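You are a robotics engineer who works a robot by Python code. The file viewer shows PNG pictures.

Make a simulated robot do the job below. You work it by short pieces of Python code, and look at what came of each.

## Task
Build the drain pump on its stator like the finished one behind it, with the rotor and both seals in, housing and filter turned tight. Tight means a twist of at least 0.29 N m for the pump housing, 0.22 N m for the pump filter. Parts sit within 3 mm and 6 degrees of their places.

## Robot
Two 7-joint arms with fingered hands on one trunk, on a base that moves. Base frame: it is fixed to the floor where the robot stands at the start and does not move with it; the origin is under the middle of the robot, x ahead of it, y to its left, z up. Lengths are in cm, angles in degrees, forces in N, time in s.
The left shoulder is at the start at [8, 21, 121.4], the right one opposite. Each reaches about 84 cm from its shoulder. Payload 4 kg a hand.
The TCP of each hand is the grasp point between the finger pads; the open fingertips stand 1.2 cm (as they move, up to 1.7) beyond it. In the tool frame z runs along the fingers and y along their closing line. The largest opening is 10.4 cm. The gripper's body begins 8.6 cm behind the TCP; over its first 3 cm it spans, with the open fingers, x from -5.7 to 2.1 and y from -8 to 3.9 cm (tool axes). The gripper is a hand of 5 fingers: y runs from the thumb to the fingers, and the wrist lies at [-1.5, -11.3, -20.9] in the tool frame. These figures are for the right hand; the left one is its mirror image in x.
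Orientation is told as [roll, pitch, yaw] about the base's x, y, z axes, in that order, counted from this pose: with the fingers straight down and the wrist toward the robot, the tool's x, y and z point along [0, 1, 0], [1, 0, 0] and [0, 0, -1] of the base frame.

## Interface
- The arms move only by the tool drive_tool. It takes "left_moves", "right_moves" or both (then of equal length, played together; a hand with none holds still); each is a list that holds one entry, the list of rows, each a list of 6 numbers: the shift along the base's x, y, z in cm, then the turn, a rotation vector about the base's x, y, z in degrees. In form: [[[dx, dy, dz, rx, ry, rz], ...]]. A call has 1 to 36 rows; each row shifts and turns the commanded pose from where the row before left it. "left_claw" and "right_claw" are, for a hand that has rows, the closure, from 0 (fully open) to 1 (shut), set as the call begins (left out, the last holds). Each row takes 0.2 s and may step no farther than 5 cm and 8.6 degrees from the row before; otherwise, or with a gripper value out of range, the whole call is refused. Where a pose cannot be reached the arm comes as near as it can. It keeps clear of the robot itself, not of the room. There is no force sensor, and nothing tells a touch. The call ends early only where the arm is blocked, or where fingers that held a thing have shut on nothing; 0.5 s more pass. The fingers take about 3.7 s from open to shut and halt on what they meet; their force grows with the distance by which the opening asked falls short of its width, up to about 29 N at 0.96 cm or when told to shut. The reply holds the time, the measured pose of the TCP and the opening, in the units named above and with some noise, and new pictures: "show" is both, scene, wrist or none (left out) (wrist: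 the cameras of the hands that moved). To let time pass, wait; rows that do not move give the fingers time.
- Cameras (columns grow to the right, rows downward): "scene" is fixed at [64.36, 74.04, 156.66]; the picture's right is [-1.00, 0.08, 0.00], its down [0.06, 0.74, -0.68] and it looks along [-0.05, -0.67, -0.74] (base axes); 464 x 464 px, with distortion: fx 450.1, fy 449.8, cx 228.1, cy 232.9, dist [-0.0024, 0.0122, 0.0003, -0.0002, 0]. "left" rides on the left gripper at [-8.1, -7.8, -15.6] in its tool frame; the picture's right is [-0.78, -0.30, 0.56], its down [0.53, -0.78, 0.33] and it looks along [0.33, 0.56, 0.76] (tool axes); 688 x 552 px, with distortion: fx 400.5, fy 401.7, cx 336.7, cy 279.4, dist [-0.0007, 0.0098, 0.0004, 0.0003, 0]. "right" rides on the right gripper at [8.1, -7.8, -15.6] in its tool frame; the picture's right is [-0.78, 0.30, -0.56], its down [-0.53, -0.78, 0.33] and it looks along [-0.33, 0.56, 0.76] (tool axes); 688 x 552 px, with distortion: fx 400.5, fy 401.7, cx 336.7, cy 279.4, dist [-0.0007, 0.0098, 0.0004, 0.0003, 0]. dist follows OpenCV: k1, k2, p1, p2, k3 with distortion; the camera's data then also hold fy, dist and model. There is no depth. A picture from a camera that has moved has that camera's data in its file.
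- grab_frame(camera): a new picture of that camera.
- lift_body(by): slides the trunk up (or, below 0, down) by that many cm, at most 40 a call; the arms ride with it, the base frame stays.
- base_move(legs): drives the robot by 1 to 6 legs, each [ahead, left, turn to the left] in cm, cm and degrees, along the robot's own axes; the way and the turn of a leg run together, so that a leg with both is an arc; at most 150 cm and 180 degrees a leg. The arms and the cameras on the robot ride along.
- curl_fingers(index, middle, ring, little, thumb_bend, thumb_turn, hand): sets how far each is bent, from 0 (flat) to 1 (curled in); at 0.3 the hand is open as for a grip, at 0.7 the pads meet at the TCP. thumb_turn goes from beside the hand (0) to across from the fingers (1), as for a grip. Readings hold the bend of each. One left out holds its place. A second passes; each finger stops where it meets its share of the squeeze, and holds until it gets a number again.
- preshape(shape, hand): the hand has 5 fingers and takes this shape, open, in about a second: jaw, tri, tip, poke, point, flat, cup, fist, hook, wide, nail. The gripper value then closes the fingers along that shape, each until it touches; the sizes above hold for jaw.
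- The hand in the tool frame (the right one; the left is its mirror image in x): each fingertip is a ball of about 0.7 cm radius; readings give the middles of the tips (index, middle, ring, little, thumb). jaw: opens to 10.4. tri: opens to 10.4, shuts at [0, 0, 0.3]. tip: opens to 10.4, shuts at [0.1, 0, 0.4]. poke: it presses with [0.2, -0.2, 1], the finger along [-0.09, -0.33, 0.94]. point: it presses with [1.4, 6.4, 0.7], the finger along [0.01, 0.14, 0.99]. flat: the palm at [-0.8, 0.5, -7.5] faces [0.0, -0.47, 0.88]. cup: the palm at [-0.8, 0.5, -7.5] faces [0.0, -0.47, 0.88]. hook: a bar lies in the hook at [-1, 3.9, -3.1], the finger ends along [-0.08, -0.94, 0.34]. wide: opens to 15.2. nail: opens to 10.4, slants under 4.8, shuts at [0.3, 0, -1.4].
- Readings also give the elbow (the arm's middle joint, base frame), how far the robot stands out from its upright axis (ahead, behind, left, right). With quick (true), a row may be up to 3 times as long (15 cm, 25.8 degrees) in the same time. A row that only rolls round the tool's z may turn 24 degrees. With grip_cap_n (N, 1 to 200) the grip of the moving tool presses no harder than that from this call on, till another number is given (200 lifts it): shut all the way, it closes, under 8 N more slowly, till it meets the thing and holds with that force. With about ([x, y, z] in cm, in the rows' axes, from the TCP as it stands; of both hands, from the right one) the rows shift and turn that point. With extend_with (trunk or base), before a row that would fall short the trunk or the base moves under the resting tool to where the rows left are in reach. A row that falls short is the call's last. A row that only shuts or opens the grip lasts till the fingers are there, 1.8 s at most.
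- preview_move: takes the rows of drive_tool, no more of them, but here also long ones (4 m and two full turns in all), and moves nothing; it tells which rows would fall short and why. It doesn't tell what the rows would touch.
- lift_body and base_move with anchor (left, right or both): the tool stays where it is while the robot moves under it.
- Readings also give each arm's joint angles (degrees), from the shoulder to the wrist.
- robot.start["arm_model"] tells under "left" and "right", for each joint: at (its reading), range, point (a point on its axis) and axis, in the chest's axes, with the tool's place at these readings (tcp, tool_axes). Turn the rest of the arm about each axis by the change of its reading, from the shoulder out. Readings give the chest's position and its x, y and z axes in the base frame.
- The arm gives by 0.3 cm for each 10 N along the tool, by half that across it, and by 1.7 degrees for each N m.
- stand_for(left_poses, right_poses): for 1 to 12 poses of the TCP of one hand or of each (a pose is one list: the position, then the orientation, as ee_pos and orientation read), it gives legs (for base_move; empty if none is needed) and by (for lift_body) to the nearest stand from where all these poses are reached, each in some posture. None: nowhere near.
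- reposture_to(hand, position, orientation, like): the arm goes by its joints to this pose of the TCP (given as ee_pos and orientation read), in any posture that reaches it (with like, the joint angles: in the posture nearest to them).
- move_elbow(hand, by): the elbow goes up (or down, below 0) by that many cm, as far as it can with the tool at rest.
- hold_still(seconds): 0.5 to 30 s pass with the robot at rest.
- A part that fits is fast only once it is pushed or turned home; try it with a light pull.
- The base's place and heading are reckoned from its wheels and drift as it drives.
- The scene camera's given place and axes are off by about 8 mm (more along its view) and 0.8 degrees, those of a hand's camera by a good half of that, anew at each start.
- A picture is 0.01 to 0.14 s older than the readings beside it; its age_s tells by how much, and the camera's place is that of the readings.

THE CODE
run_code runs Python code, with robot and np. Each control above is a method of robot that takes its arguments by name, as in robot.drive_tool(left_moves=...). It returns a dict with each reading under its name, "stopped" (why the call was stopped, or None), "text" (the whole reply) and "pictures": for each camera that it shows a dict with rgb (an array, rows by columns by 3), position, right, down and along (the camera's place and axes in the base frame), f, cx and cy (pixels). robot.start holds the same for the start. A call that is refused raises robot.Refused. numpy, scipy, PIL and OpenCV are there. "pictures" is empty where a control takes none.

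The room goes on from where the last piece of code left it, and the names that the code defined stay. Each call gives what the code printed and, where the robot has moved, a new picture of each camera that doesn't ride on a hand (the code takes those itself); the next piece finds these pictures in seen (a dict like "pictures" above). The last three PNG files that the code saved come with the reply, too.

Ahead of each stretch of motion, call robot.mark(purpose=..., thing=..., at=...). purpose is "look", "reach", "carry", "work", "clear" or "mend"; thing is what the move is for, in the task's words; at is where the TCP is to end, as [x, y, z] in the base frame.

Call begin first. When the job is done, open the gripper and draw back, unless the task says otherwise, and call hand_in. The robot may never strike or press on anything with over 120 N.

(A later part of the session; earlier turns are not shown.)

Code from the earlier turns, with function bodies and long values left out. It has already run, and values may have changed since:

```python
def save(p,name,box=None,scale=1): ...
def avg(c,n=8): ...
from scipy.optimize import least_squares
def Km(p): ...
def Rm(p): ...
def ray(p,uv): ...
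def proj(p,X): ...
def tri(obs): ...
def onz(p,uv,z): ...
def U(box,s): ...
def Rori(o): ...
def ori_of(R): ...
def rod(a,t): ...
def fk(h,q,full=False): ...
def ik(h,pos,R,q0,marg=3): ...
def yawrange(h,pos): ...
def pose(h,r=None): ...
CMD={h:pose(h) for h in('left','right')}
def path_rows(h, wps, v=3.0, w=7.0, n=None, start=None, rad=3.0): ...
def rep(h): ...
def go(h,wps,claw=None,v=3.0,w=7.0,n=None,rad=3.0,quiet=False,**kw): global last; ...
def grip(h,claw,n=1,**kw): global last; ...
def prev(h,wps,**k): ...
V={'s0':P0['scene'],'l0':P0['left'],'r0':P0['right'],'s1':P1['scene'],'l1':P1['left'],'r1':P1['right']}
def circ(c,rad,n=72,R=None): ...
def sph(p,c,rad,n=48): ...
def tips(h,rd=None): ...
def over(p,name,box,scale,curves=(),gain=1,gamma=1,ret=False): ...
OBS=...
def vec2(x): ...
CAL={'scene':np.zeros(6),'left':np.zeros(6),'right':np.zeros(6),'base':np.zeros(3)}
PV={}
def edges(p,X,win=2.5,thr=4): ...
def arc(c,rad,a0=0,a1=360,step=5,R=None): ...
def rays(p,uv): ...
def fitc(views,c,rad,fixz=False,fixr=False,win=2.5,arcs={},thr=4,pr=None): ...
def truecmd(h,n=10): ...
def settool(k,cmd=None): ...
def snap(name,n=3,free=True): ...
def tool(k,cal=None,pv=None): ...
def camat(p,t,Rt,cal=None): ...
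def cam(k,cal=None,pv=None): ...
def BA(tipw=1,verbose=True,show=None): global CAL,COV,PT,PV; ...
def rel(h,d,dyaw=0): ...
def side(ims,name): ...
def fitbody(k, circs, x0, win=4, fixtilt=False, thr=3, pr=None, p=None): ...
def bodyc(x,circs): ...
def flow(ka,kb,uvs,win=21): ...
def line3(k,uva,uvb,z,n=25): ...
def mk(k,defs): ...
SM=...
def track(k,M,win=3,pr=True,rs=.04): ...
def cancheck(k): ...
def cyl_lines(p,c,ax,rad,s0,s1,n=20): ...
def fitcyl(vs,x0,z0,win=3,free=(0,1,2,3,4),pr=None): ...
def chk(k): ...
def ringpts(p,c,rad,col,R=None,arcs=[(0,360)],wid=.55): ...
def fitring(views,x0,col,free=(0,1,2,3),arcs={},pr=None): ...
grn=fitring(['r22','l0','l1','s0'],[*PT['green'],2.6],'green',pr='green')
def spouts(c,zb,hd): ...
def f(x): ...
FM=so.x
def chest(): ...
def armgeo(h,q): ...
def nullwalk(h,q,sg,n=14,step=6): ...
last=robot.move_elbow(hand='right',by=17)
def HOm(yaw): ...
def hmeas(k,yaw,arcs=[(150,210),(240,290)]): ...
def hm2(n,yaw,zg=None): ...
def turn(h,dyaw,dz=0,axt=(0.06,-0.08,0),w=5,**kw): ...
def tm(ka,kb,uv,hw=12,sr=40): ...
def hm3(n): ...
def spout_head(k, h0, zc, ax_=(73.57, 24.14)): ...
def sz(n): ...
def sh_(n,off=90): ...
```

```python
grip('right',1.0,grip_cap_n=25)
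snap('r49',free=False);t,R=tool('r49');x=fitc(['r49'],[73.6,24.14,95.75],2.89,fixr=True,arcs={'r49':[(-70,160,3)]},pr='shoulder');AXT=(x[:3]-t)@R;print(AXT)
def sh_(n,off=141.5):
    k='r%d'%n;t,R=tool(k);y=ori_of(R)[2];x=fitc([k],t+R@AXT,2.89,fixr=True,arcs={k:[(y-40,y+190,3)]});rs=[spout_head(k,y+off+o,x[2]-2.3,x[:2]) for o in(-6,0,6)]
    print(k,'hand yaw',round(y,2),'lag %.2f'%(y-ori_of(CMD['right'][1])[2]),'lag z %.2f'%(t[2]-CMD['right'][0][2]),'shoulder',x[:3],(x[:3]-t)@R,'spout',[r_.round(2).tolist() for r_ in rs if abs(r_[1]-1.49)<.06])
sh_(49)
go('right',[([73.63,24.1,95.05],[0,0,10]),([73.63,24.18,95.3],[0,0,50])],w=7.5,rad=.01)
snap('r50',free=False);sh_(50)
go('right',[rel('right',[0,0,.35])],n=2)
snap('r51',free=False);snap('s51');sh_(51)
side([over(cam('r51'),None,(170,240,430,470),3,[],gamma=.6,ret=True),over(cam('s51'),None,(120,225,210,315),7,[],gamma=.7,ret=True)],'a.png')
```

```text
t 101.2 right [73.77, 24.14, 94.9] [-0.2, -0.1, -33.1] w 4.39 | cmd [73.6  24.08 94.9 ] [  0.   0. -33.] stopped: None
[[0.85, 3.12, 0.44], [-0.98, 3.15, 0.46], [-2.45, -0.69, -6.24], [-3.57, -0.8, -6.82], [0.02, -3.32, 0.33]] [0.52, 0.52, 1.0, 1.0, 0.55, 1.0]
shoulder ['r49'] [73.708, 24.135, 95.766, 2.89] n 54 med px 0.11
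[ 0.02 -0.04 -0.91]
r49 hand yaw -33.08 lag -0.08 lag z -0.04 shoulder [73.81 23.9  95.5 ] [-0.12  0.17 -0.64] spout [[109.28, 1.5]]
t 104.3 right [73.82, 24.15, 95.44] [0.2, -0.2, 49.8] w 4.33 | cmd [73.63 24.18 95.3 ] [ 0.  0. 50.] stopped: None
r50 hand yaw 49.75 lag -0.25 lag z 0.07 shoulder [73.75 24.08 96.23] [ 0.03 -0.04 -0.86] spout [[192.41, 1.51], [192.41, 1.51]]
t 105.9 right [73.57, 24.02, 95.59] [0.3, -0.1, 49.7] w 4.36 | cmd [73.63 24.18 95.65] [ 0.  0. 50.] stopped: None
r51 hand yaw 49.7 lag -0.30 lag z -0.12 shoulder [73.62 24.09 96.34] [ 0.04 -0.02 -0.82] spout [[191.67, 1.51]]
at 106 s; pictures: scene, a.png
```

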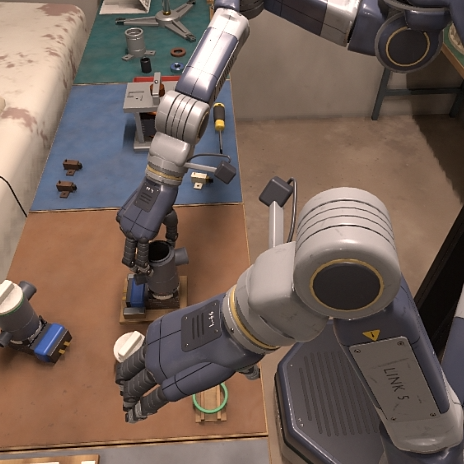

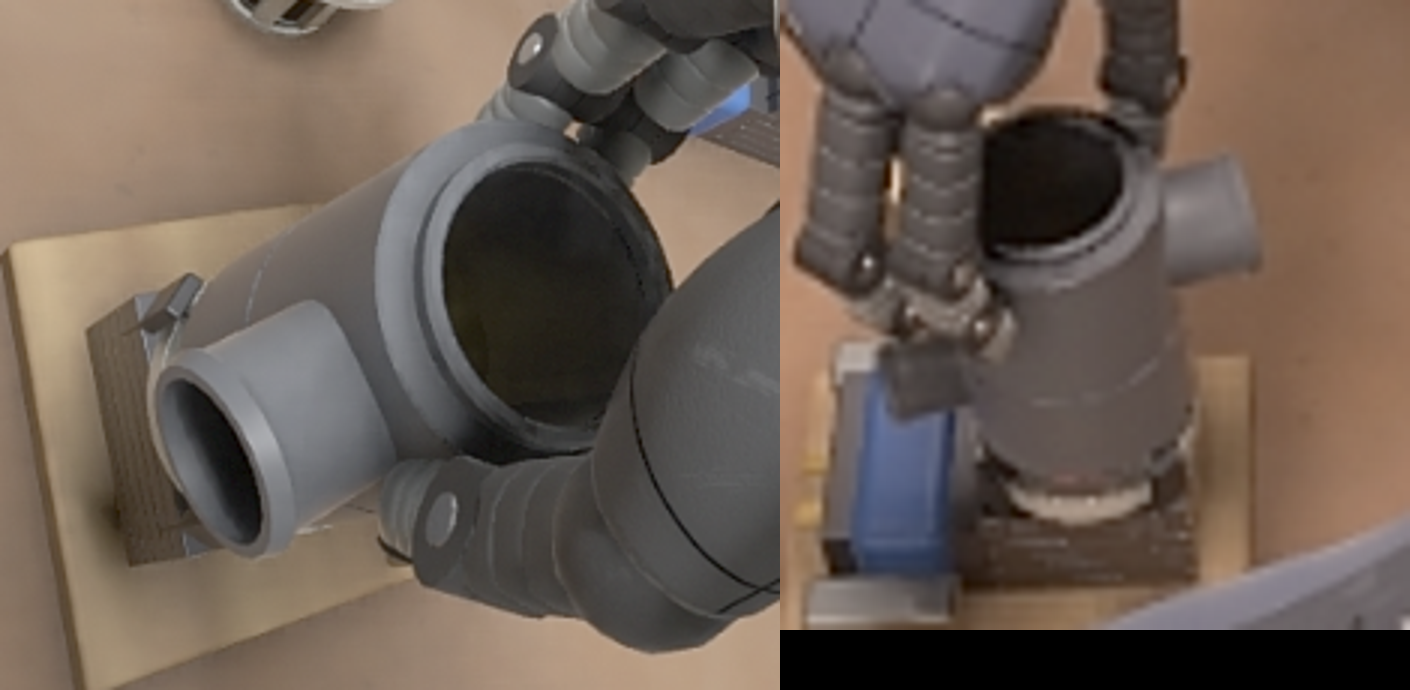

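```python
wp=[([73.58,24.15,97.1],[0,0,65]),([73.58,24.17,97.1],[0,0,130]),([73.56,24.16,96.0],[0,0,145])]
prev('right',wp+[([73.56,24.16,94.8],[0,0,145])],w=7.8)
go('right',wp,w=7.5,rad=.01)
print(last['right_joint angles'],last['right_elbow'])
snap('r52');snap('s52');sh_(52)
k='52';yaw=145
b=fitc(['r'+k,'s'+k],[73.57,24.14,89.0],2.89,fixr=True,arcs={'r'+k:[(yaw+60,yaw+105,3)],'s'+k:[(20,160,3)]},pr='bottom')
x=fitc(['r'+k,'s'+k],[73.57,24.14,96.85],2.89,fixr=True,arcs={'r'+k:[(yaw-40,yaw+190,3)],'s'+k:[(0,360,3)]},pr='shoulder')
cy=fitcyl({'r52':(2,7),'s52':(.5,4)},[73.57,24.14,0,0,2.89],89.0,free=(0,1,2,3),pr='cyl')
side([over(cam('r52'),None,(150,240,430,490),3,[np.array(list(PT.values())),circ(b[:3],2.89,36)],gamma=.6,ret=True),over(cam('s52'),None,(120,225,210,315),7,[circ(b[:3],2.89,24)],gamma=.7,ret=True)],'a.png')
```

```text
every row is in reach
right fingertips at the last pose, as now bent (base frame): [[70.5, 25.2, 94.3], [71.5, 26.5, 94.3], [75.4, 26.0, 101.3], [76.2, 26.8, 101.8], [76.2, 22.1, 94.4]]
t 109.3 right [73.63, 24.1, 95.9] [0.1, -0.3, 144.8] w 4.36 | cmd [73.56 24.16 96.  ] [  0.   0. 145.] stopped: None
[-4.6, 84.2, -87.2, 26.6, 119.3, -100.7, -111.4] [58.81, 1.5, 118.88]
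r52 hand yaw 144.79 lag -0.21 lag z -0.11 shoulder [73.6  24.   96.76] [ 0.06 -0.06 -0.87] spout [[286.55, 1.51]]
bottom ['r52', 's52'] [73.511, 23.969, 88.439, 2.89] n 47 med px 0.62
shoulder ['r52', 's52'] [73.62, 23.971, 96.811, 2.89] n 144 med px 0.35
cyl [73.559, 23.782, -6.744, -1.911, 2.89] 60 0.14
at 109 s; pictures: scene, a.png
```

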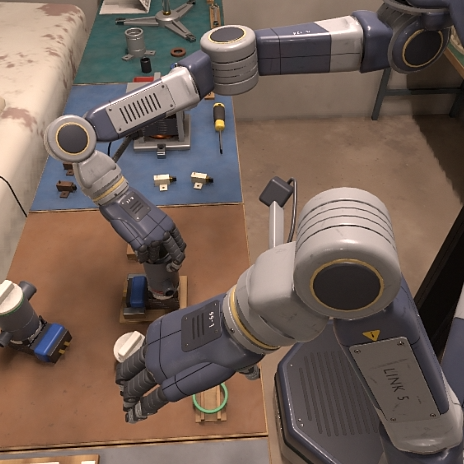

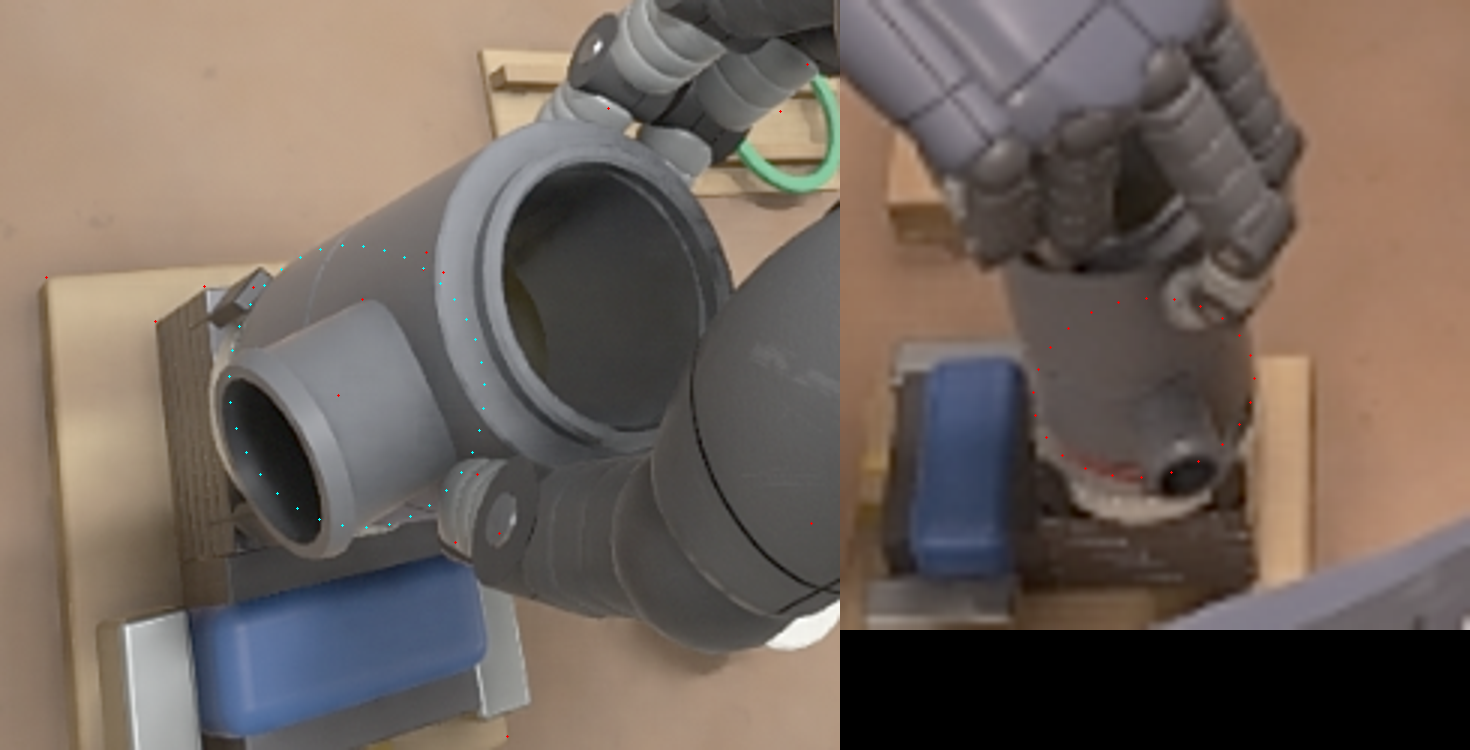

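```python
over(cam('r52'),'a.png',(155,300,315,450),7,[np.array([PT[n] for n in['b1','sb_nr','st_nr','post_nr']])],gamma=.6)
cy=fitcyl({'r52':((0,0),(2.5,7)),'s52':((.5,6),(0,0))},[73.57,24.05,0,0,2.89],89.0,free=(0,1),pr='cyl a')
cy=fitcyl({'r52':((2.5,7),(0,0)),'s52':((0,0),(.5,6))},[73.57,24.05,0,0,2.89],89.0,free=(0,1),pr='cyl b')
over(cam('s52'),'b.png',(135,250,195,310),14,cyl_lines(cam('s52'),np.array([73.57,24.14,88.95]),np.array([0,0,1.]),2.89,0,7)+[circ([73.57,24.14,88.95],2.89,36),arc([73.57,24.14,87.8],2.22,0,180,15)],gamma=.7)
```

```text
cyl a [73.479, 24.153, 0.0, 0.0, 2.89] 36 0.31
cyl b [73.567, 23.79, 0.0, 0.0, 2.89] 23 0.11
at 109 s; pictures: a.png, b.png
```

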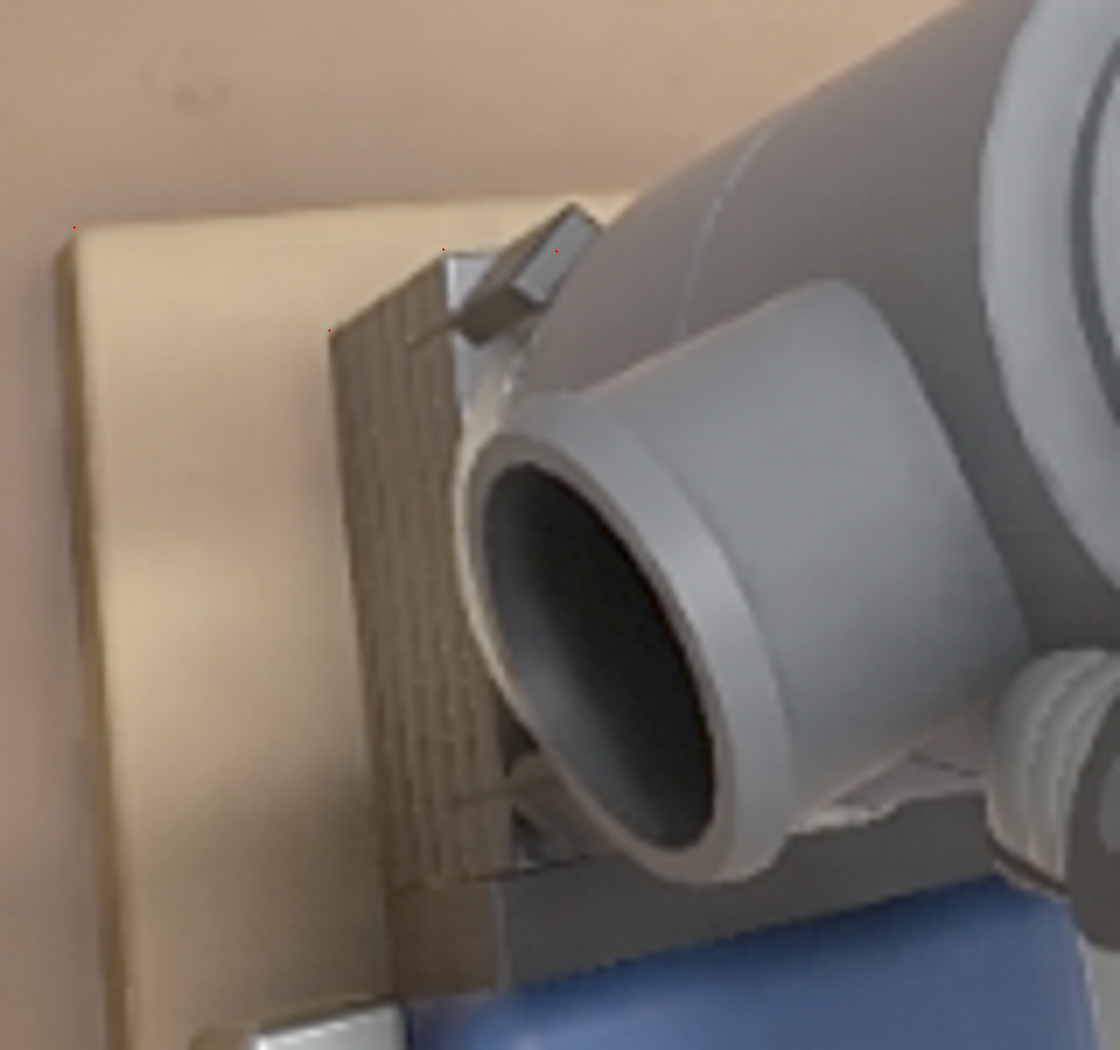

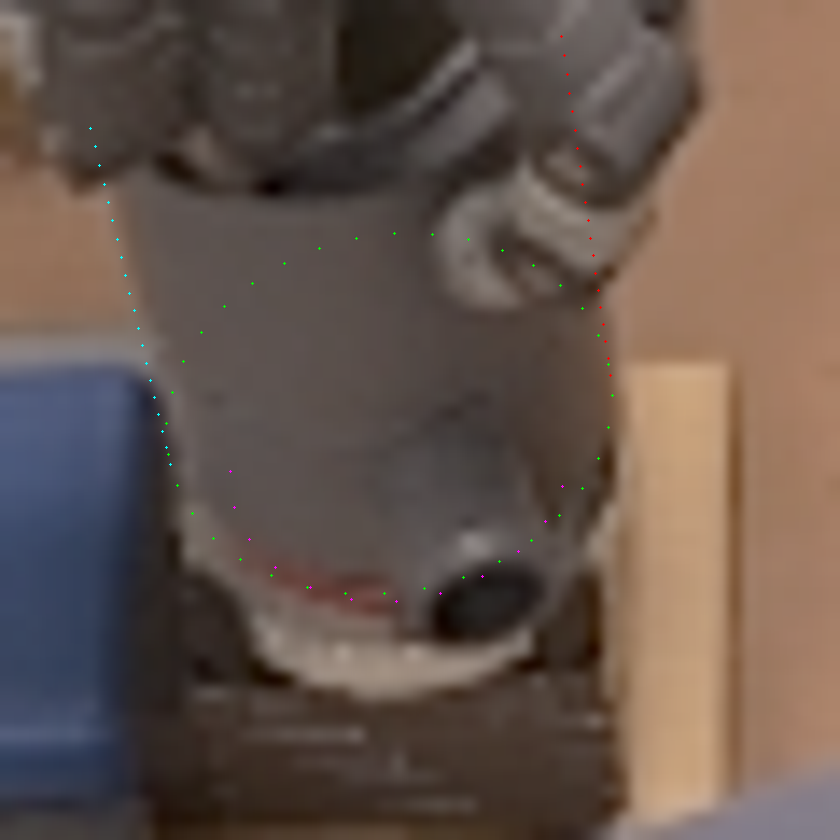

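```python
K=U((155,300),7)
for n,uv in {'sb_nr':K(329,337),'st_nr':K(445,255),'post_nr':K(557,256),'b1':K(75,231)}.items():OBS[n]['r52']=uv
OBS['green']['r52']=tuple(proj(cam('r52'),fitring(['r52'],grn,'green',(0,1))[:3])[0])
BA(verbose=False);t,R=tool('r52');print(t,PV['r52'],(PT['post_nr']+PT['post_fl'])/2,PT['bore'],CAL['right'])
for k in['r49','r50','r52']:
    t,R=tool(k);y=ori_of(R)[2]
    x=fitc([k],t+R@[.03,-.04,-.88],2.89,fixr=True,arcs={k:[(y-40,y+60,3),(y+60,y+160,3)]},win=2)
    p=cam(k);out=[]
    for j in(0,1):
        L=cyl_lines(p,x[:3],np.array([0,0,1.]),2.89,-7.3,-1,30)[j];e=edges(p,L,3,3)
        if len(e)>12:
            d=rays(p,e);nn=np.cross(d,[0,0,1]);nn/=np.linalg.norm(nn,axis=1)[:,None];r_=abs(nn@(x[:3]-p['position']));out.append((j,r_[:5].mean().round(3),r_[len(r_)//2-2:len(r_)//2+3].mean().round(3),r_[-5:].mean().round(3)))
    print(k,x[:3],(x[:3]-t)@R,ori_of(R),out,tm('r49',k,K(600,650),20,8))
```

```text
[73.56 24.09 95.88] [-0.03  0.   -0.01 -0.    0.   -0.  ] [73.57 24.13 88.26] [73.58 24.16 86.67] [-0.26  0.36 -0.46 -0.31 -0.    0.16]
r49 [73.72 24.13 95.76] [ 0.02 -0.03 -0.9 ] [ -0.23  -0.07 -33.08] [(0, np.float64(2.894), np.float64(2.887), np.float64(2.868)), (1, np.float64(2.907), np.float64(2.903), np.float64(2.885))] (array([ 0.02, -0.  ]), 1.0)
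r50 [73.76 24.09 96.22] [ 0.02 -0.03 -0.85] [ 0.2  -0.15 49.75] [(0, np.float64(2.77), np.float64(2.881), np.float64(2.901)), (1, np.float64(2.965), np.float64(2.992), np.float64(2.914))] (array([2.14, 4.84]), 0.9094905257225037)
r52 [73.58 23.99 96.78] [ 0.07 -0.08 -0.9 ] [  0.1   -0.33 144.79] [(0, np.float64(2.802), np.float64(2.852), np.float64(2.938)), (1, np.float64(2.998), np.float64(2.959), np.float64(2.893))] (array([-3.08, -1.74]), 0.8961042761802673)
at 109 s; pictures: none, as the robot has not moved
```

```python
robot.mark(purpose='work',thing='pump housing',at=[73.6,24.1,94.6])
c,R=CMD['right'];Rn=vec2([0,-.45,0])@R
go('right',[(c+[.03,.11,-.3],Rn),(c+[.03,.11,-1.2],Rn)],v=.3,rad=.02)
def hm4(n,pic=True):
    k='r%d'%n;snap(k,free=False);snap('s%d'%n);print(V[k]['ts'][:,2]);sh_(n)
    if pic:side([over(cam(k),None,(150,240,430,490),3,[],gamma=.6,ret=True),over(cam('s%d'%n),None,(120,225,210,315),7,[],gamma=.7,ret=True)],'a.png')
hm4(53)
```

```text
t 110.7 right [73.58, 24.37, 94.96] [-0.2, 0.0, 144.8] w 4.32 | cmd [73.59 24.27 94.8 ] [ -0.26   0.37 145.  ] stopped: None
[94.96 94.81]
r53 hand yaw 144.81 lag -0.19 lag z 0.08 shoulder [73.62 24.23 95.82] [ 0.11 -0.05 -0.94] spout [[286.98, 1.5]]
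at 111 s; pictures: scene, a.png
```

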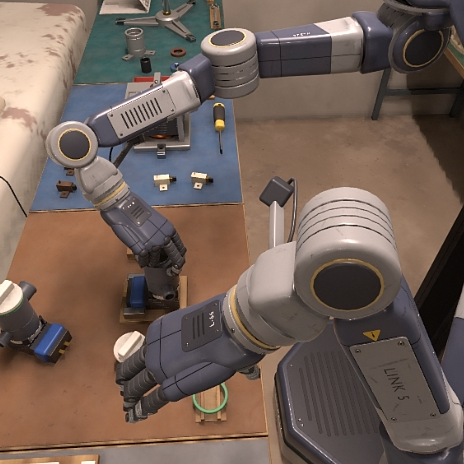

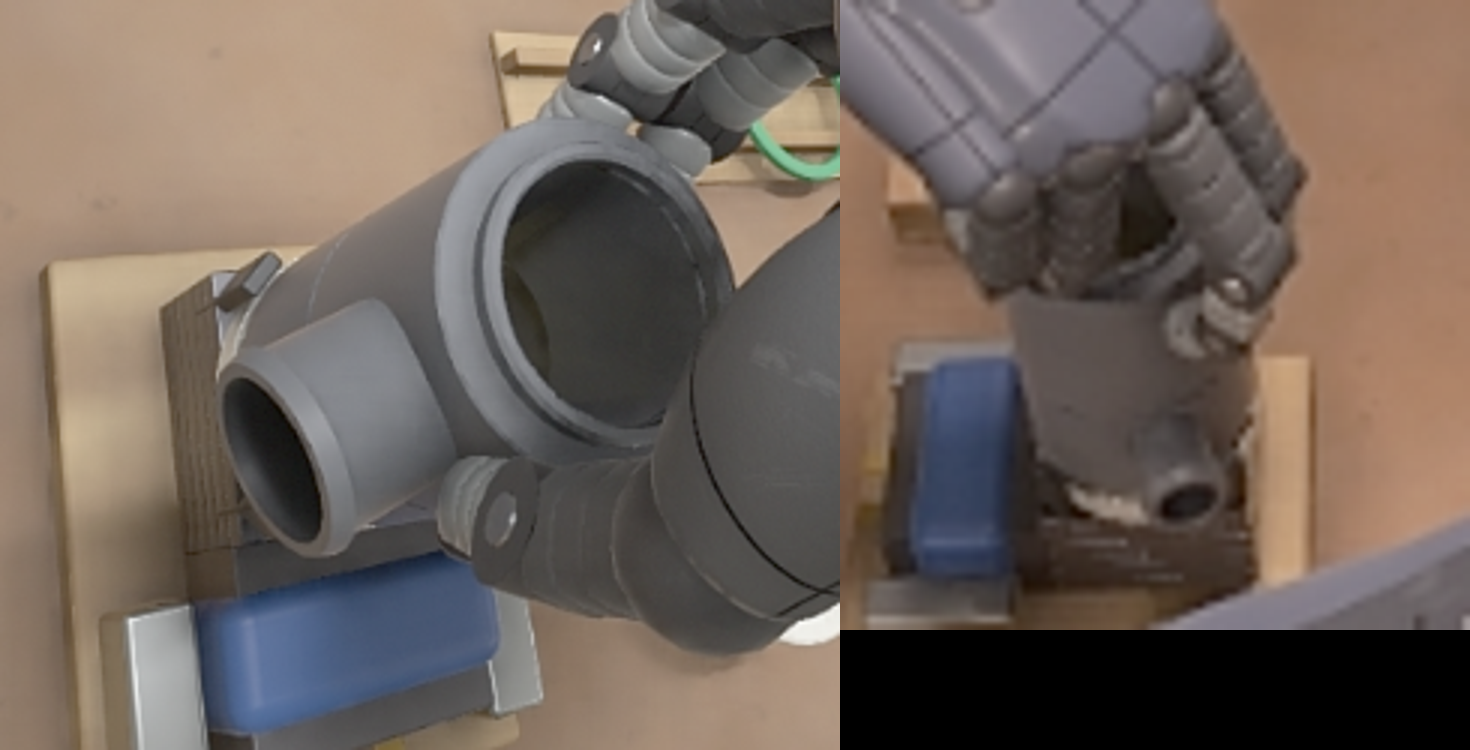

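```python
go('right',[([73.57,24.22,94.62],[0,0,145])],n=1,quiet=True)
go('right',[([73.58,24.2,94.56],[0,0,90]),([73.6,24.13,94.5],[0,0,30]),([73.54,24.06,94.44],[0,0,-32])],w=7.5,rad=.01)
hm4(54);print(last['right_joint angles'],last['right_fingertips'])
```

```text
t 116.4 right [73.51, 24.04, 94.64] [0.3, -0.5, -31.9] w 4.27 | cmd [73.54 24.06 94.44] [  0.   0. -32.] stopped: None
[94.64 94.5 ]
r54 hand yaw -31.86 lag 0.14 lag z 0.13 shoulder [73.6  24.11 95.52] [ 0.12 -0.03 -0.95] spout [[109.63, 1.47], [115.82, 1.48]]
[-2.7, 95.1, -110.3, 78.3, 64.3, -86.7, 117.6] [[0.85, 3.12, 0.44], [-0.85, 3.03, 0.4], [-2.6, -0.36, -6.61], [-3.75, -0.57, -7.07], [0.08, -3.34, 0.37]]
at 116 s; pictures: scene, a.png
```

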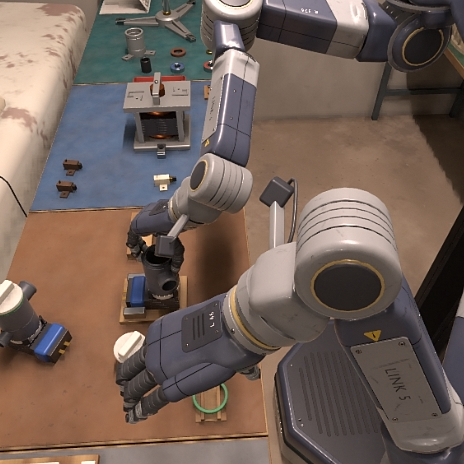

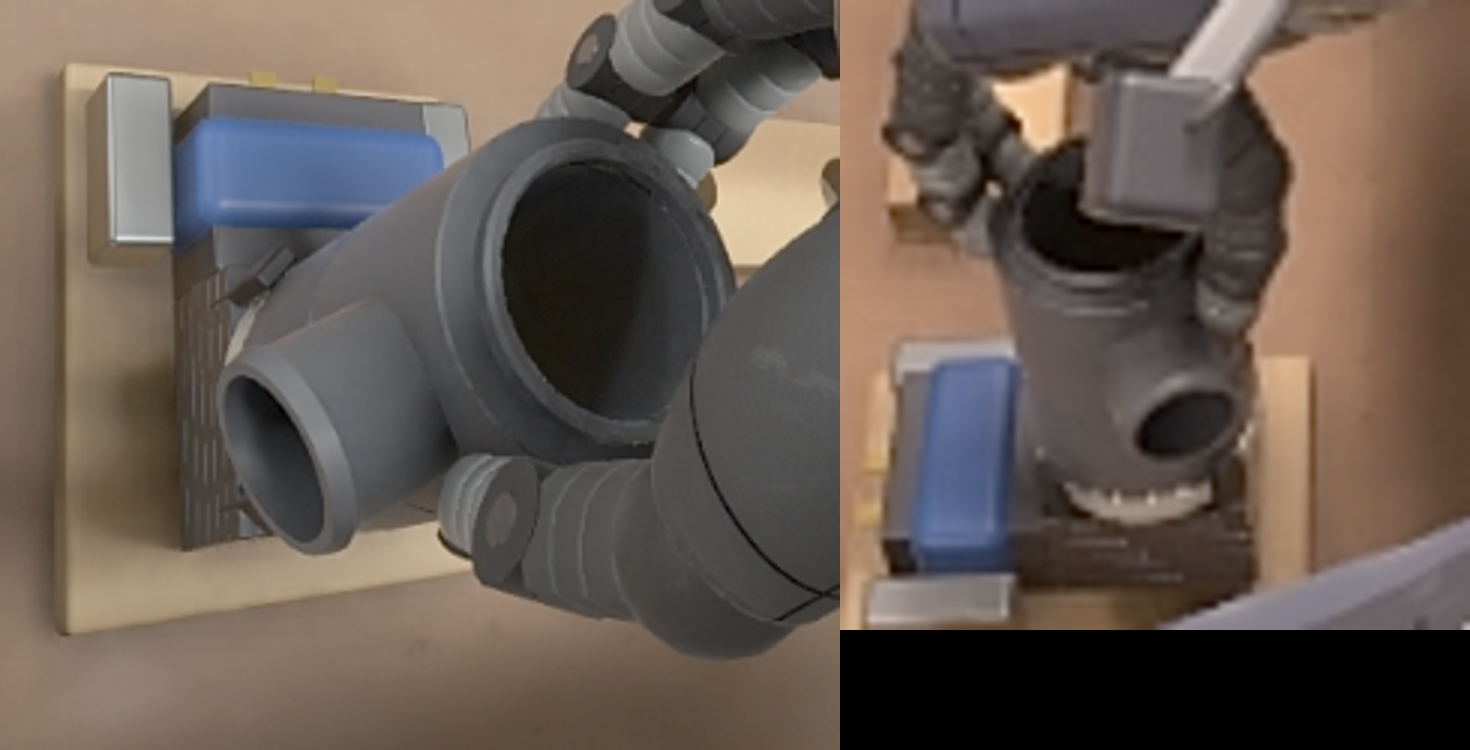

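```python
def mouth(k,h0,zc,c=None,win=4):
    # heading from the dark mouth of the large spout
    p=cam(k);x=np.array([h0,zc,1.2])
    for it in range(4):
        def geo(x):
            u=np.array([np.cos(np.radians(x[0])),np.sin(np.radians(x[0])),0]);return np.r_[c,x[1]]+u*4.83,np.c_[np.cross([0,0,1],u),[0,0,1],u]
        cc,Rs=geo(x);d=rays(p,edges(p,arc(cc,x[2],0,360,6,Rs),max(1.5,win/(1+it)),3))
        def f(y):
            cc,Rs=geo(y);o=(p['position']-cc)@Rs;dd=d@Rs;t=-o[2]/dd[:,2];return (np.linalg.norm((o+dd*t[:,None])[:,:2],axis=1)-y[2])/t*400
        so=least_squares(f,x,loss='cauchy',f_scale=.5);x=so.x
    return x,np.median(abs(so.fun)).round(2)
print(mouth('s54',110,93.2,[73.59,24.14],2))
turn('right',-16,0,axt=(.05,-.03,0),w=4);hm4(55);print(last['right_fingertips'],mouth('s55',96,93.2,[73.59,24.14],2))
```

```text
(array([110.07,  93.21,   1.27]), np.float64(0.13))
t 117.9 right [73.49, 24.08, 94.62] [0.1, -0.4, -47.7] w 4.27 | cmd [73.52 24.06 94.44] [  0.   0. -48.] stopped: None
[94.62 94.59]
r55 hand yaw -47.64 lag 0.36 lag z 0.17 shoulder [73.63 23.83 95.31] [-0.06  0.17 -0.7 ] spout [[95.51, 1.49]]
[[1.11, 3.08, 0.37], [-0.94, 3.16, 0.45], [-2.6, -0.36, -6.61], [-3.75, -0.57, -7.07], [0.01, -3.35, 0.31]] (array([95.32, 93.15,  1.26]), np.float64(0.09))
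at 118 s; pictures: scene, a.png
```

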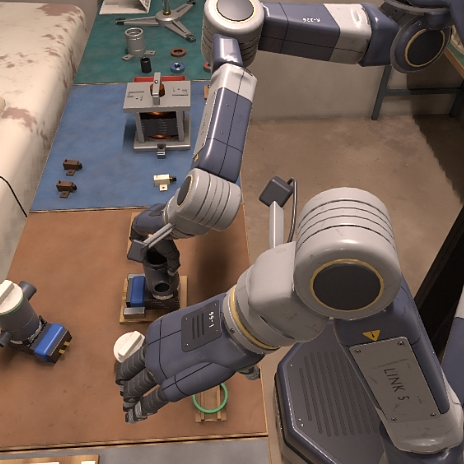

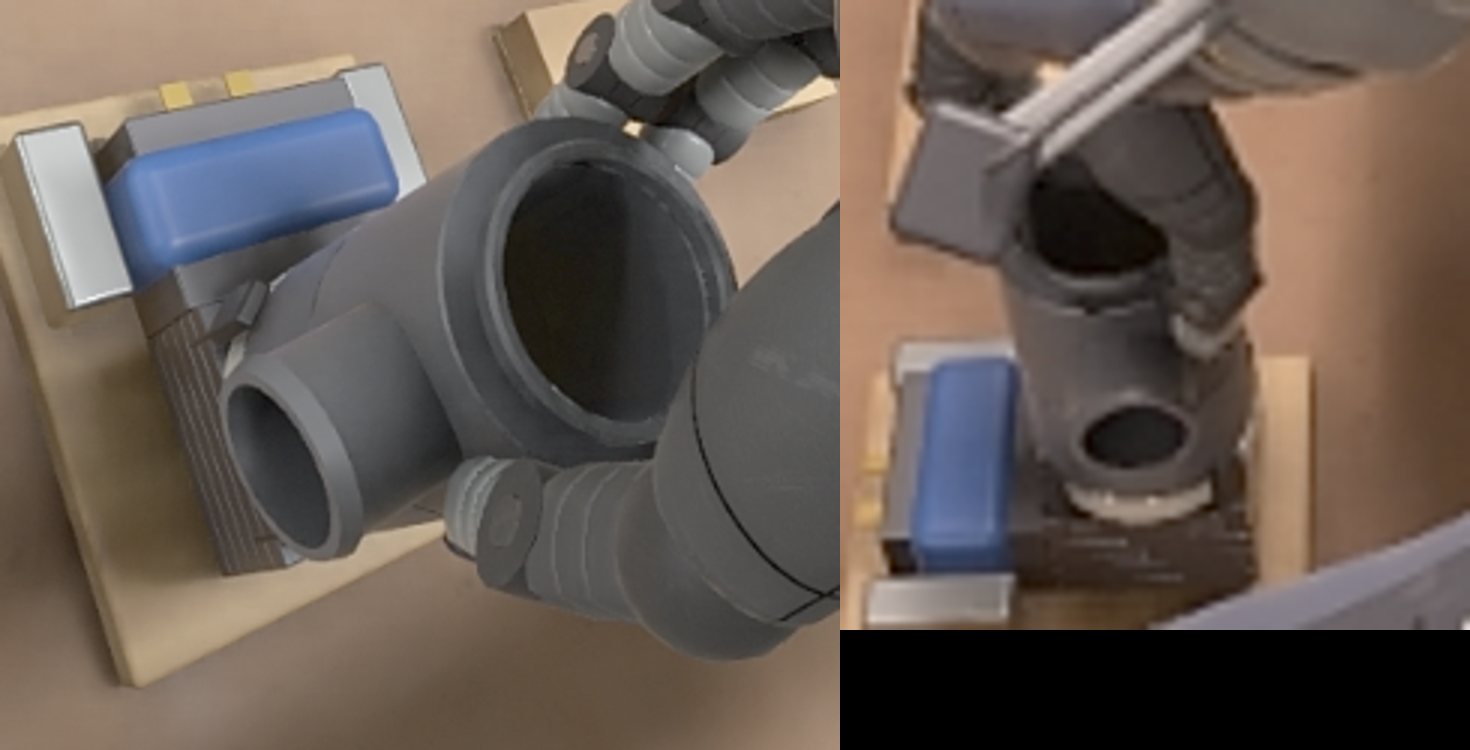

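```python
turn('right',-8,0,axt=(.05,-.03,0),w=2.5);hm4(56);print(last['right_fingertips'],mouth('s56',91,93.15,[73.59,24.14],2))
```

```text
t 119.1 right [73.66, 24.09, 94.69] [0.3, -0.3, -55.1] w 4.28 | cmd [73.52 24.07 94.44] [  0.   0. -56.] stopped: None
[94.69 94.52]
r56 hand yaw -55.08 lag 0.92 lag z 0.17 shoulder [73.61 24.1  95.52] [-0.04 -0.01 -0.92] spout [[91.73, 1.5]]
[[0.92, 3.04, 0.42], [-0.78, 3.09, 0.39], [-2.6, -0.36, -6.61], [-3.75, -0.57, -7.07], [-0.27, -3.28, 0.21]] (array([91.87, 93.12,  1.24]), np.float64(0.1))
at 119 s; pictures: scene, a.png
```

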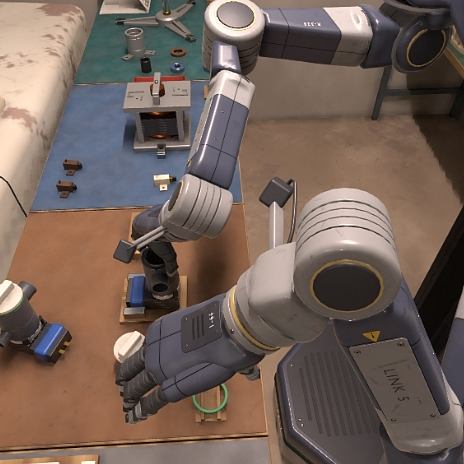

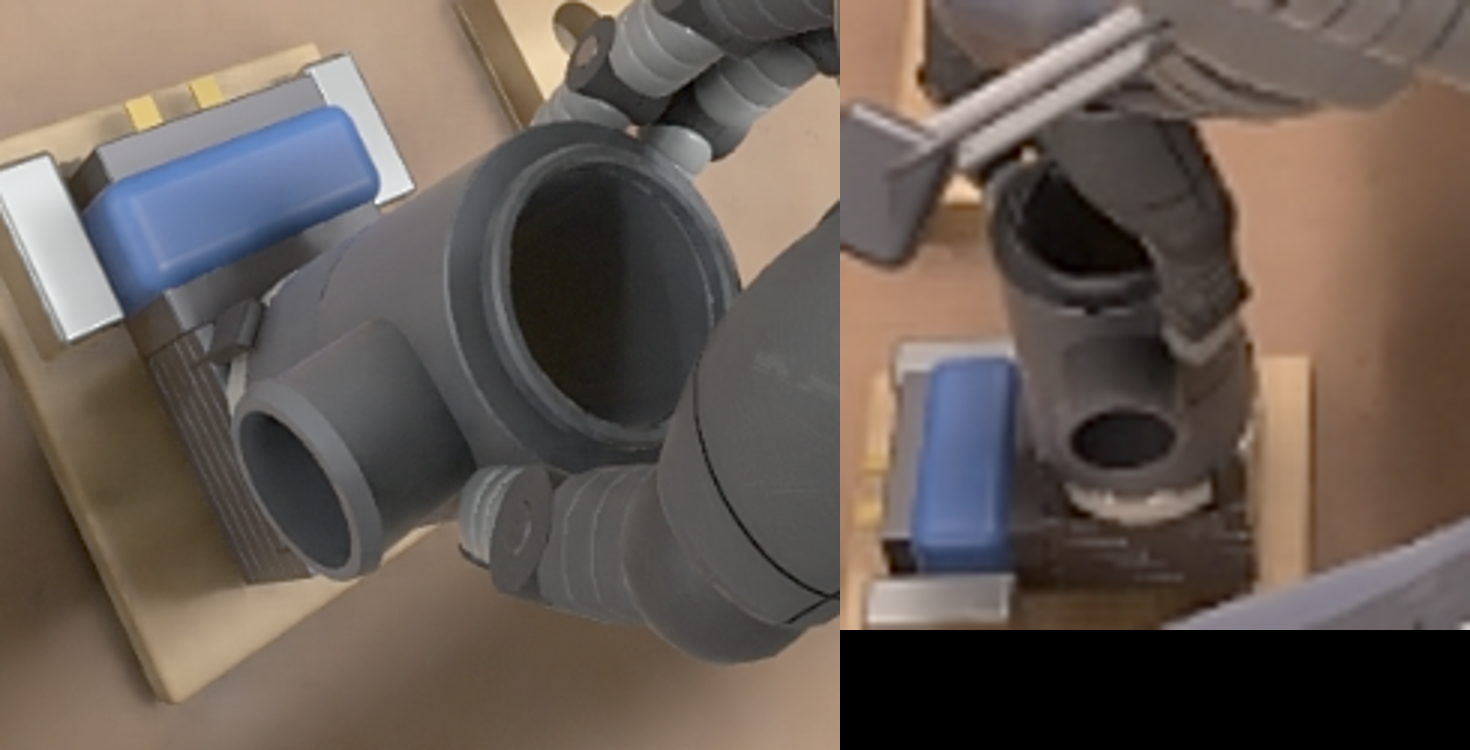

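```python
robot.mark(purpose='clear',thing='pump housing',at=[73.5,24.1,98.5])
grip('right',0.3)
snap('r57');snap('s57');t,R=tool('r57');print(ori_of(R),mouth('s57',91,93.15,[73.59,24.14],2))
x=fitc(['r57'],[73.6,24.14,95.52],2.89,fixr=True,arcs={'r57':[(-95,135,3)]},pr='shoulder');print(mouth('r57',92,93.15,x[:2],4),spout_head('r57',92,x[2]-2.3,x[:2]))
print('model',mouth('r15',246,92.0,[98.1,30.5],4),mouth('r1',246,92.0,[98.1,30.5],3),FM)
L=SM['near'];print('stator heading',np.degrees(np.arctan2(*(L[0]-L[-1])[1::-1]))-90);L=SM['left'];print(np.degrees(np.arctan2(*(L[-1]-L[0])[1::-1])))
side([over(cam('r57'),None,(150,240,430,490),3,[],gamma=.6,ret=True),over(cam('s57'),None,(120,225,210,315),7,[],gamma=.7,ret=True)],'a.png')
```

```text
t 120.6 right [73.4, 24.07, 94.37] [0.1, -0.3, -56.1] w 7.33 | cmd [73.52 24.07 94.44] [  0.   0. -56.] stopped: None
[[0.95, 4.23, 0.37], [-0.8, 4.27, 0.44], [-2.52, -0.61, -5.71], [-3.72, -0.77, -6.37], [0.05, -4.38, 0.33]] [0.42, 0.42, 0.96, 0.97, 0.42, 0.99]
[  0.11  -0.33 -56.07] (array([91.8 , 93.13,  1.24]), np.float64(0.09))
shoulder ['r57'] [73.587, 23.901, 95.34, 2.89] n 69 med px 0.18
(array([93.47, 92.48,  1.34]), np.float64(0.29)) [92.35  1.51]
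model (array([247.51,  91.91,   1.4 ]), np.float64(0.23)) (array([246.64,  91.75,   1.43]), np.float64(0.3)) [ 98.    30.49  82.05 156.45   3.47]
stator heading -1.2601538073277254
-1.3081574421456665
at 121 s; pictures: scene, a.png
```

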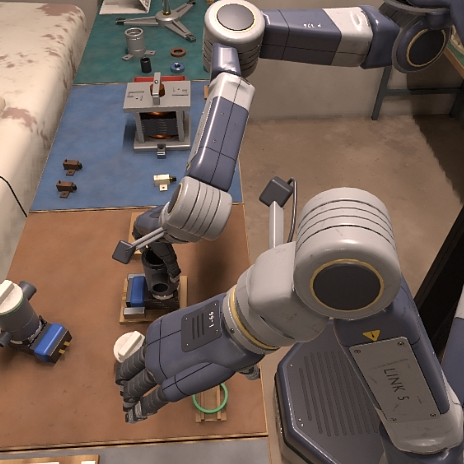

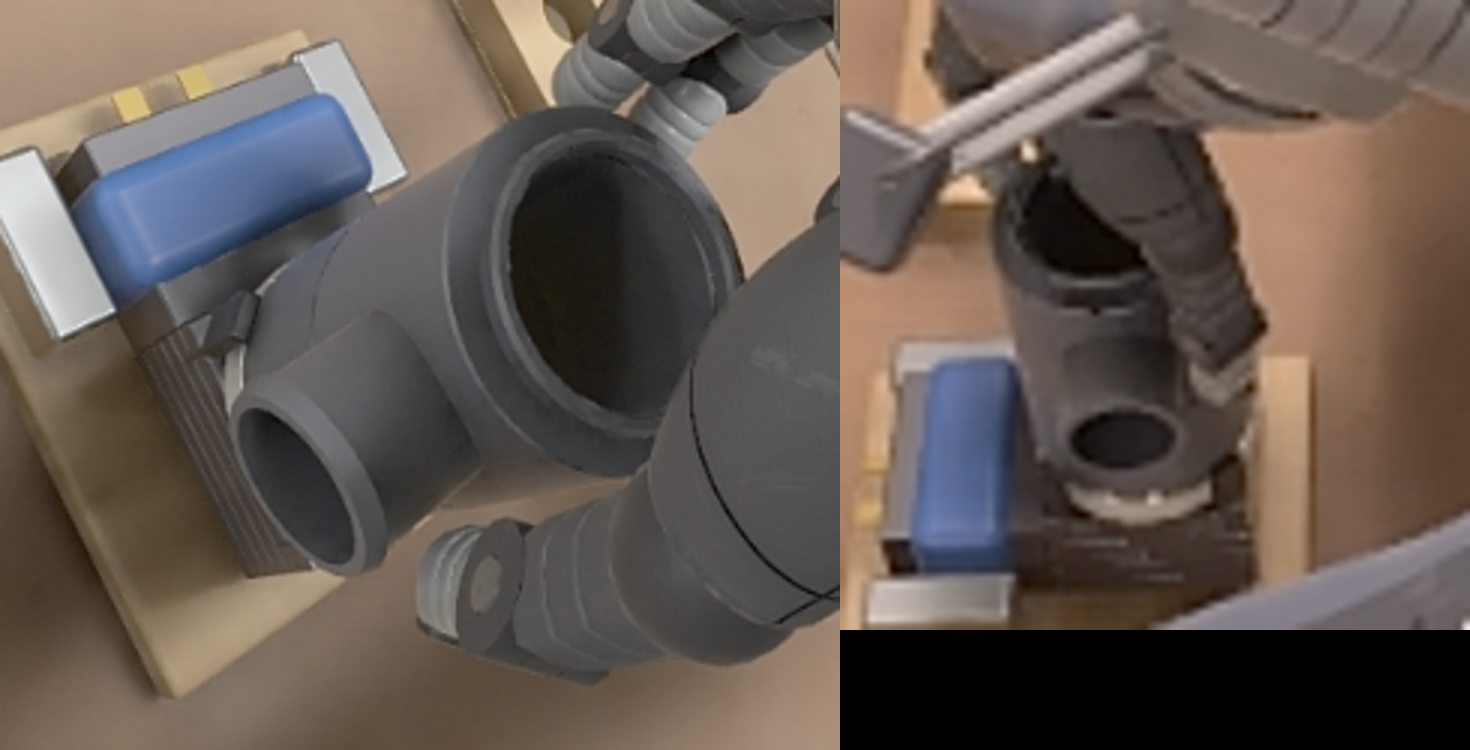

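```python
wp=[([73.5,24.1,98.3],[0,0,-48]),([69.5,35,97],[0,0,2]),([66.1,43.6,89.5],[0,0,18]),([66.05,44.05,86.3],[0,0,20])]
prev('right',wp,v=3,w=7.5)
robot.mark(purpose='reach',thing='green seal',at=[66.05,44.1,83.9])
go('right',wp,v=2.6,w=7.5,rad=2.5)
print(last['right_fingertips'],last['right_joint angles'],last['right_elbow'])
snap('r58');snap('s58')
p=cam('r58');over(p,'a.png',(0,0,688,552),1.8,[np.array(list(PT.values())),circ(PT['green'],2.64)],gamma=.8)
over(cam('s58'),'b.png',(120,225,210,315),9,gamma=.7)
```

```text
every row is in reach
right fingertips at the last pose, as now bent (base frame): [[69.7, 46.3, 85.8], [70.3, 44.7, 85.8], [66.2, 41.4, 91.9], [66.5, 40.2, 92.5], [61.8, 42.5, 85.9]]
t 124.8 right [65.95, 43.94, 86.27] [0.3, 0.0, 19.6] w 7.28 | cmd [66.05 44.05 86.3 ] [ 0.  0. 20.] stopped: None
[[0.95, 4.23, 0.37], [-0.86, 4.4, 0.38], [-2.49, -0.71, -5.63], [-3.64, -0.81, -6.22], [0.05, -4.38, 0.33]] [-23.1, 83.8, -113.3, 65.8, 52.6, -58.9, 89.6] [57.6, 10.8, 119.37]
at 125 s; pictures: scene, a.png, b.png
```

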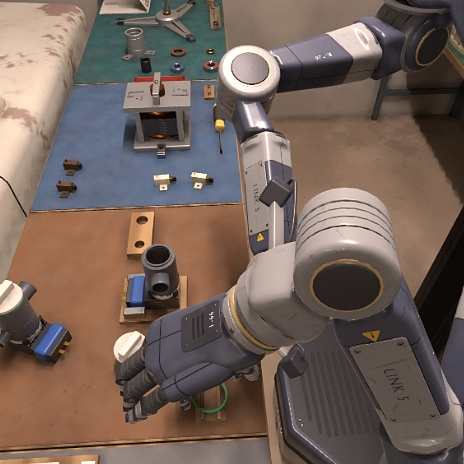

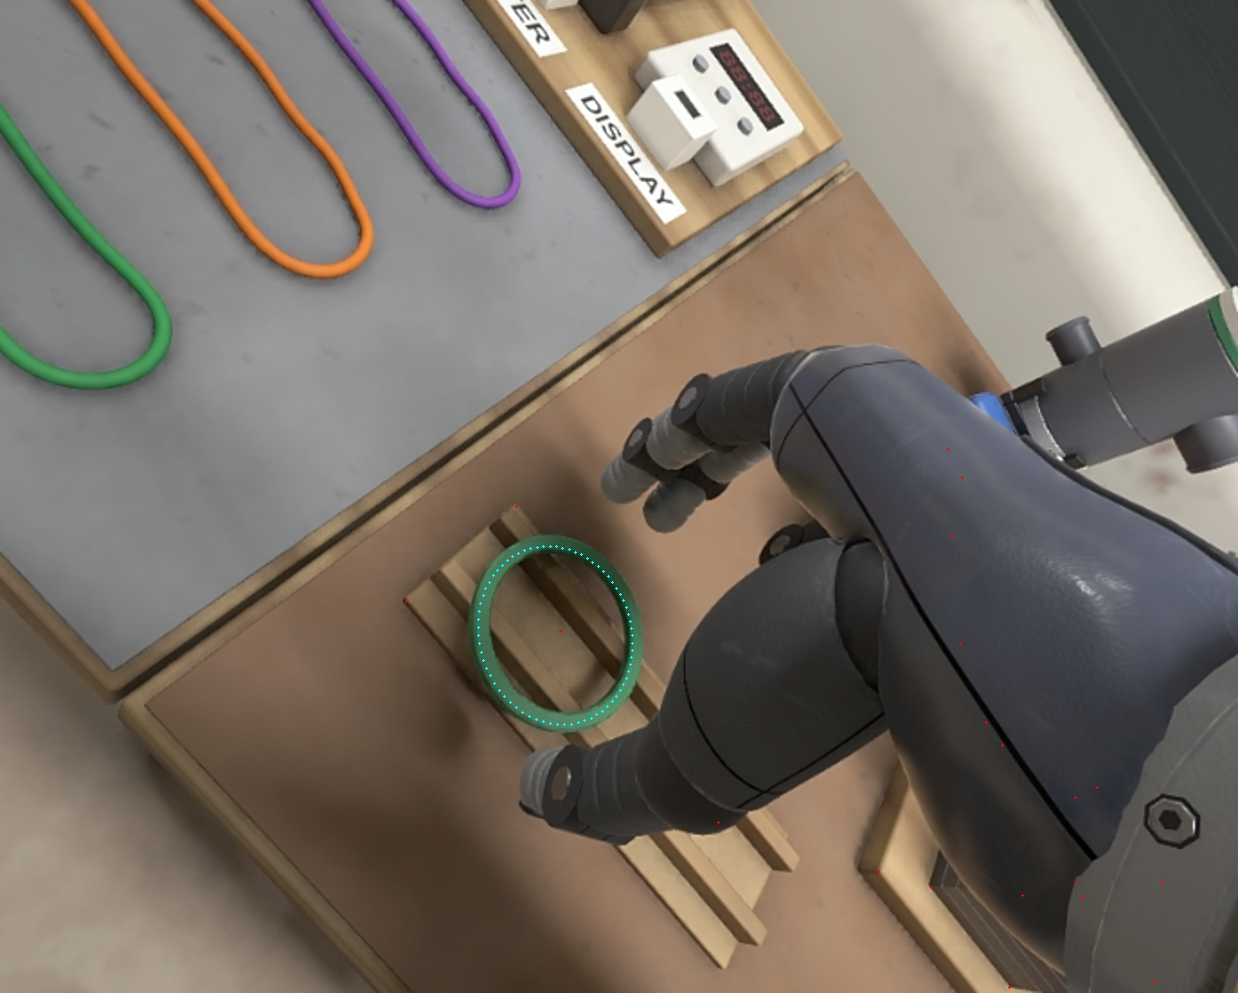

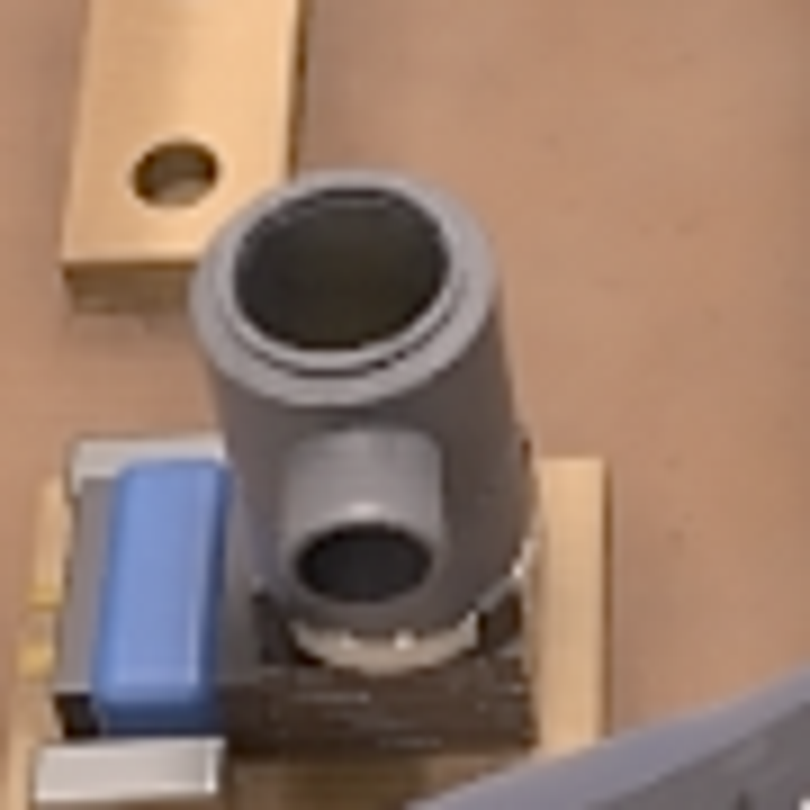

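```python
F8=U((0,0),1.8)
OBS['rk1']['r58']=F8(517,504);OBS['rk2']['r58']=F8(404,598);OBS['green']['r58']=tuple(proj(cam('r58'),fitring(['r58'],grn,'green',(0,1))[:3])[0])
BA(verbose=False);t,R=tool('r58');grn=fitring(['r58','r22','l1','s0','r29'],grn,'green',pr='green');print(t,PV['r58'])
d=grn[:3]+[0,0,.38]-t;print(d);assert np.linalg.norm(d[:2])<.4 and -2.8<d[2]<-2
go('right',[rel('right',d)],v=.9,claw=0.37)
grip('right',1.0,grip_cap_n=5)
snap('r59');t,R=tool('r59')
x=fitring(['r59'],grn,'green',(0,1,2,4,5),pr='green');print((x[:3]-t)@R)
p=cam('r59');over(p,'a.png',(230,240,430,470),4.5,[circ(x[:3],x[3])],gamma=.7)
```

```text
green ['r58', 'r22', 'l1', 's0', 'r29'] [66.063, 44.11, 83.576, 2.639, 0.0, 0.0] 436 0.19 [array([0.58, 0.69]), array([0.55, 0.65]), array([0.53, 0.62]), array([0.34, 0.5 ]), array([0.65, 1.07])]
[66.03 43.96 86.17] [-0.01 -0.04 -0.06 -0.    0.    0.01]
[ 0.04  0.15 -2.22]
t 126.0 right [66.02, 44.28, 84.08] [0.3, 0.0, 19.6] w 6.54 | cmd [66.09 44.2  84.08] [ 0.  0. 20.] stopped: None
t 127.5 right [66.03, 44.29, 84.09] [0.3, 0.0, 19.6] w 5.23 | cmd [66.09 44.2  84.08] [ 0.  0. 20.] stopped: None
[[0.81, 3.37, 0.43], [-0.9, 3.29, 0.34], [-2.49, -0.71, -5.91], [-3.65, -0.76, -6.65], [-0.02, -3.49, 0.35]] [0.5, 0.5, 0.98, 1.0, 0.5, 1.0]
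green ['r59'] [66.475, 44.104, 83.062, 2.639, 0.42, -2.971] 90 0.33 [array([0.37, 0.72])]
[-0.23  0.31  1.01]
at 128 s; pictures: scene, a.png
```

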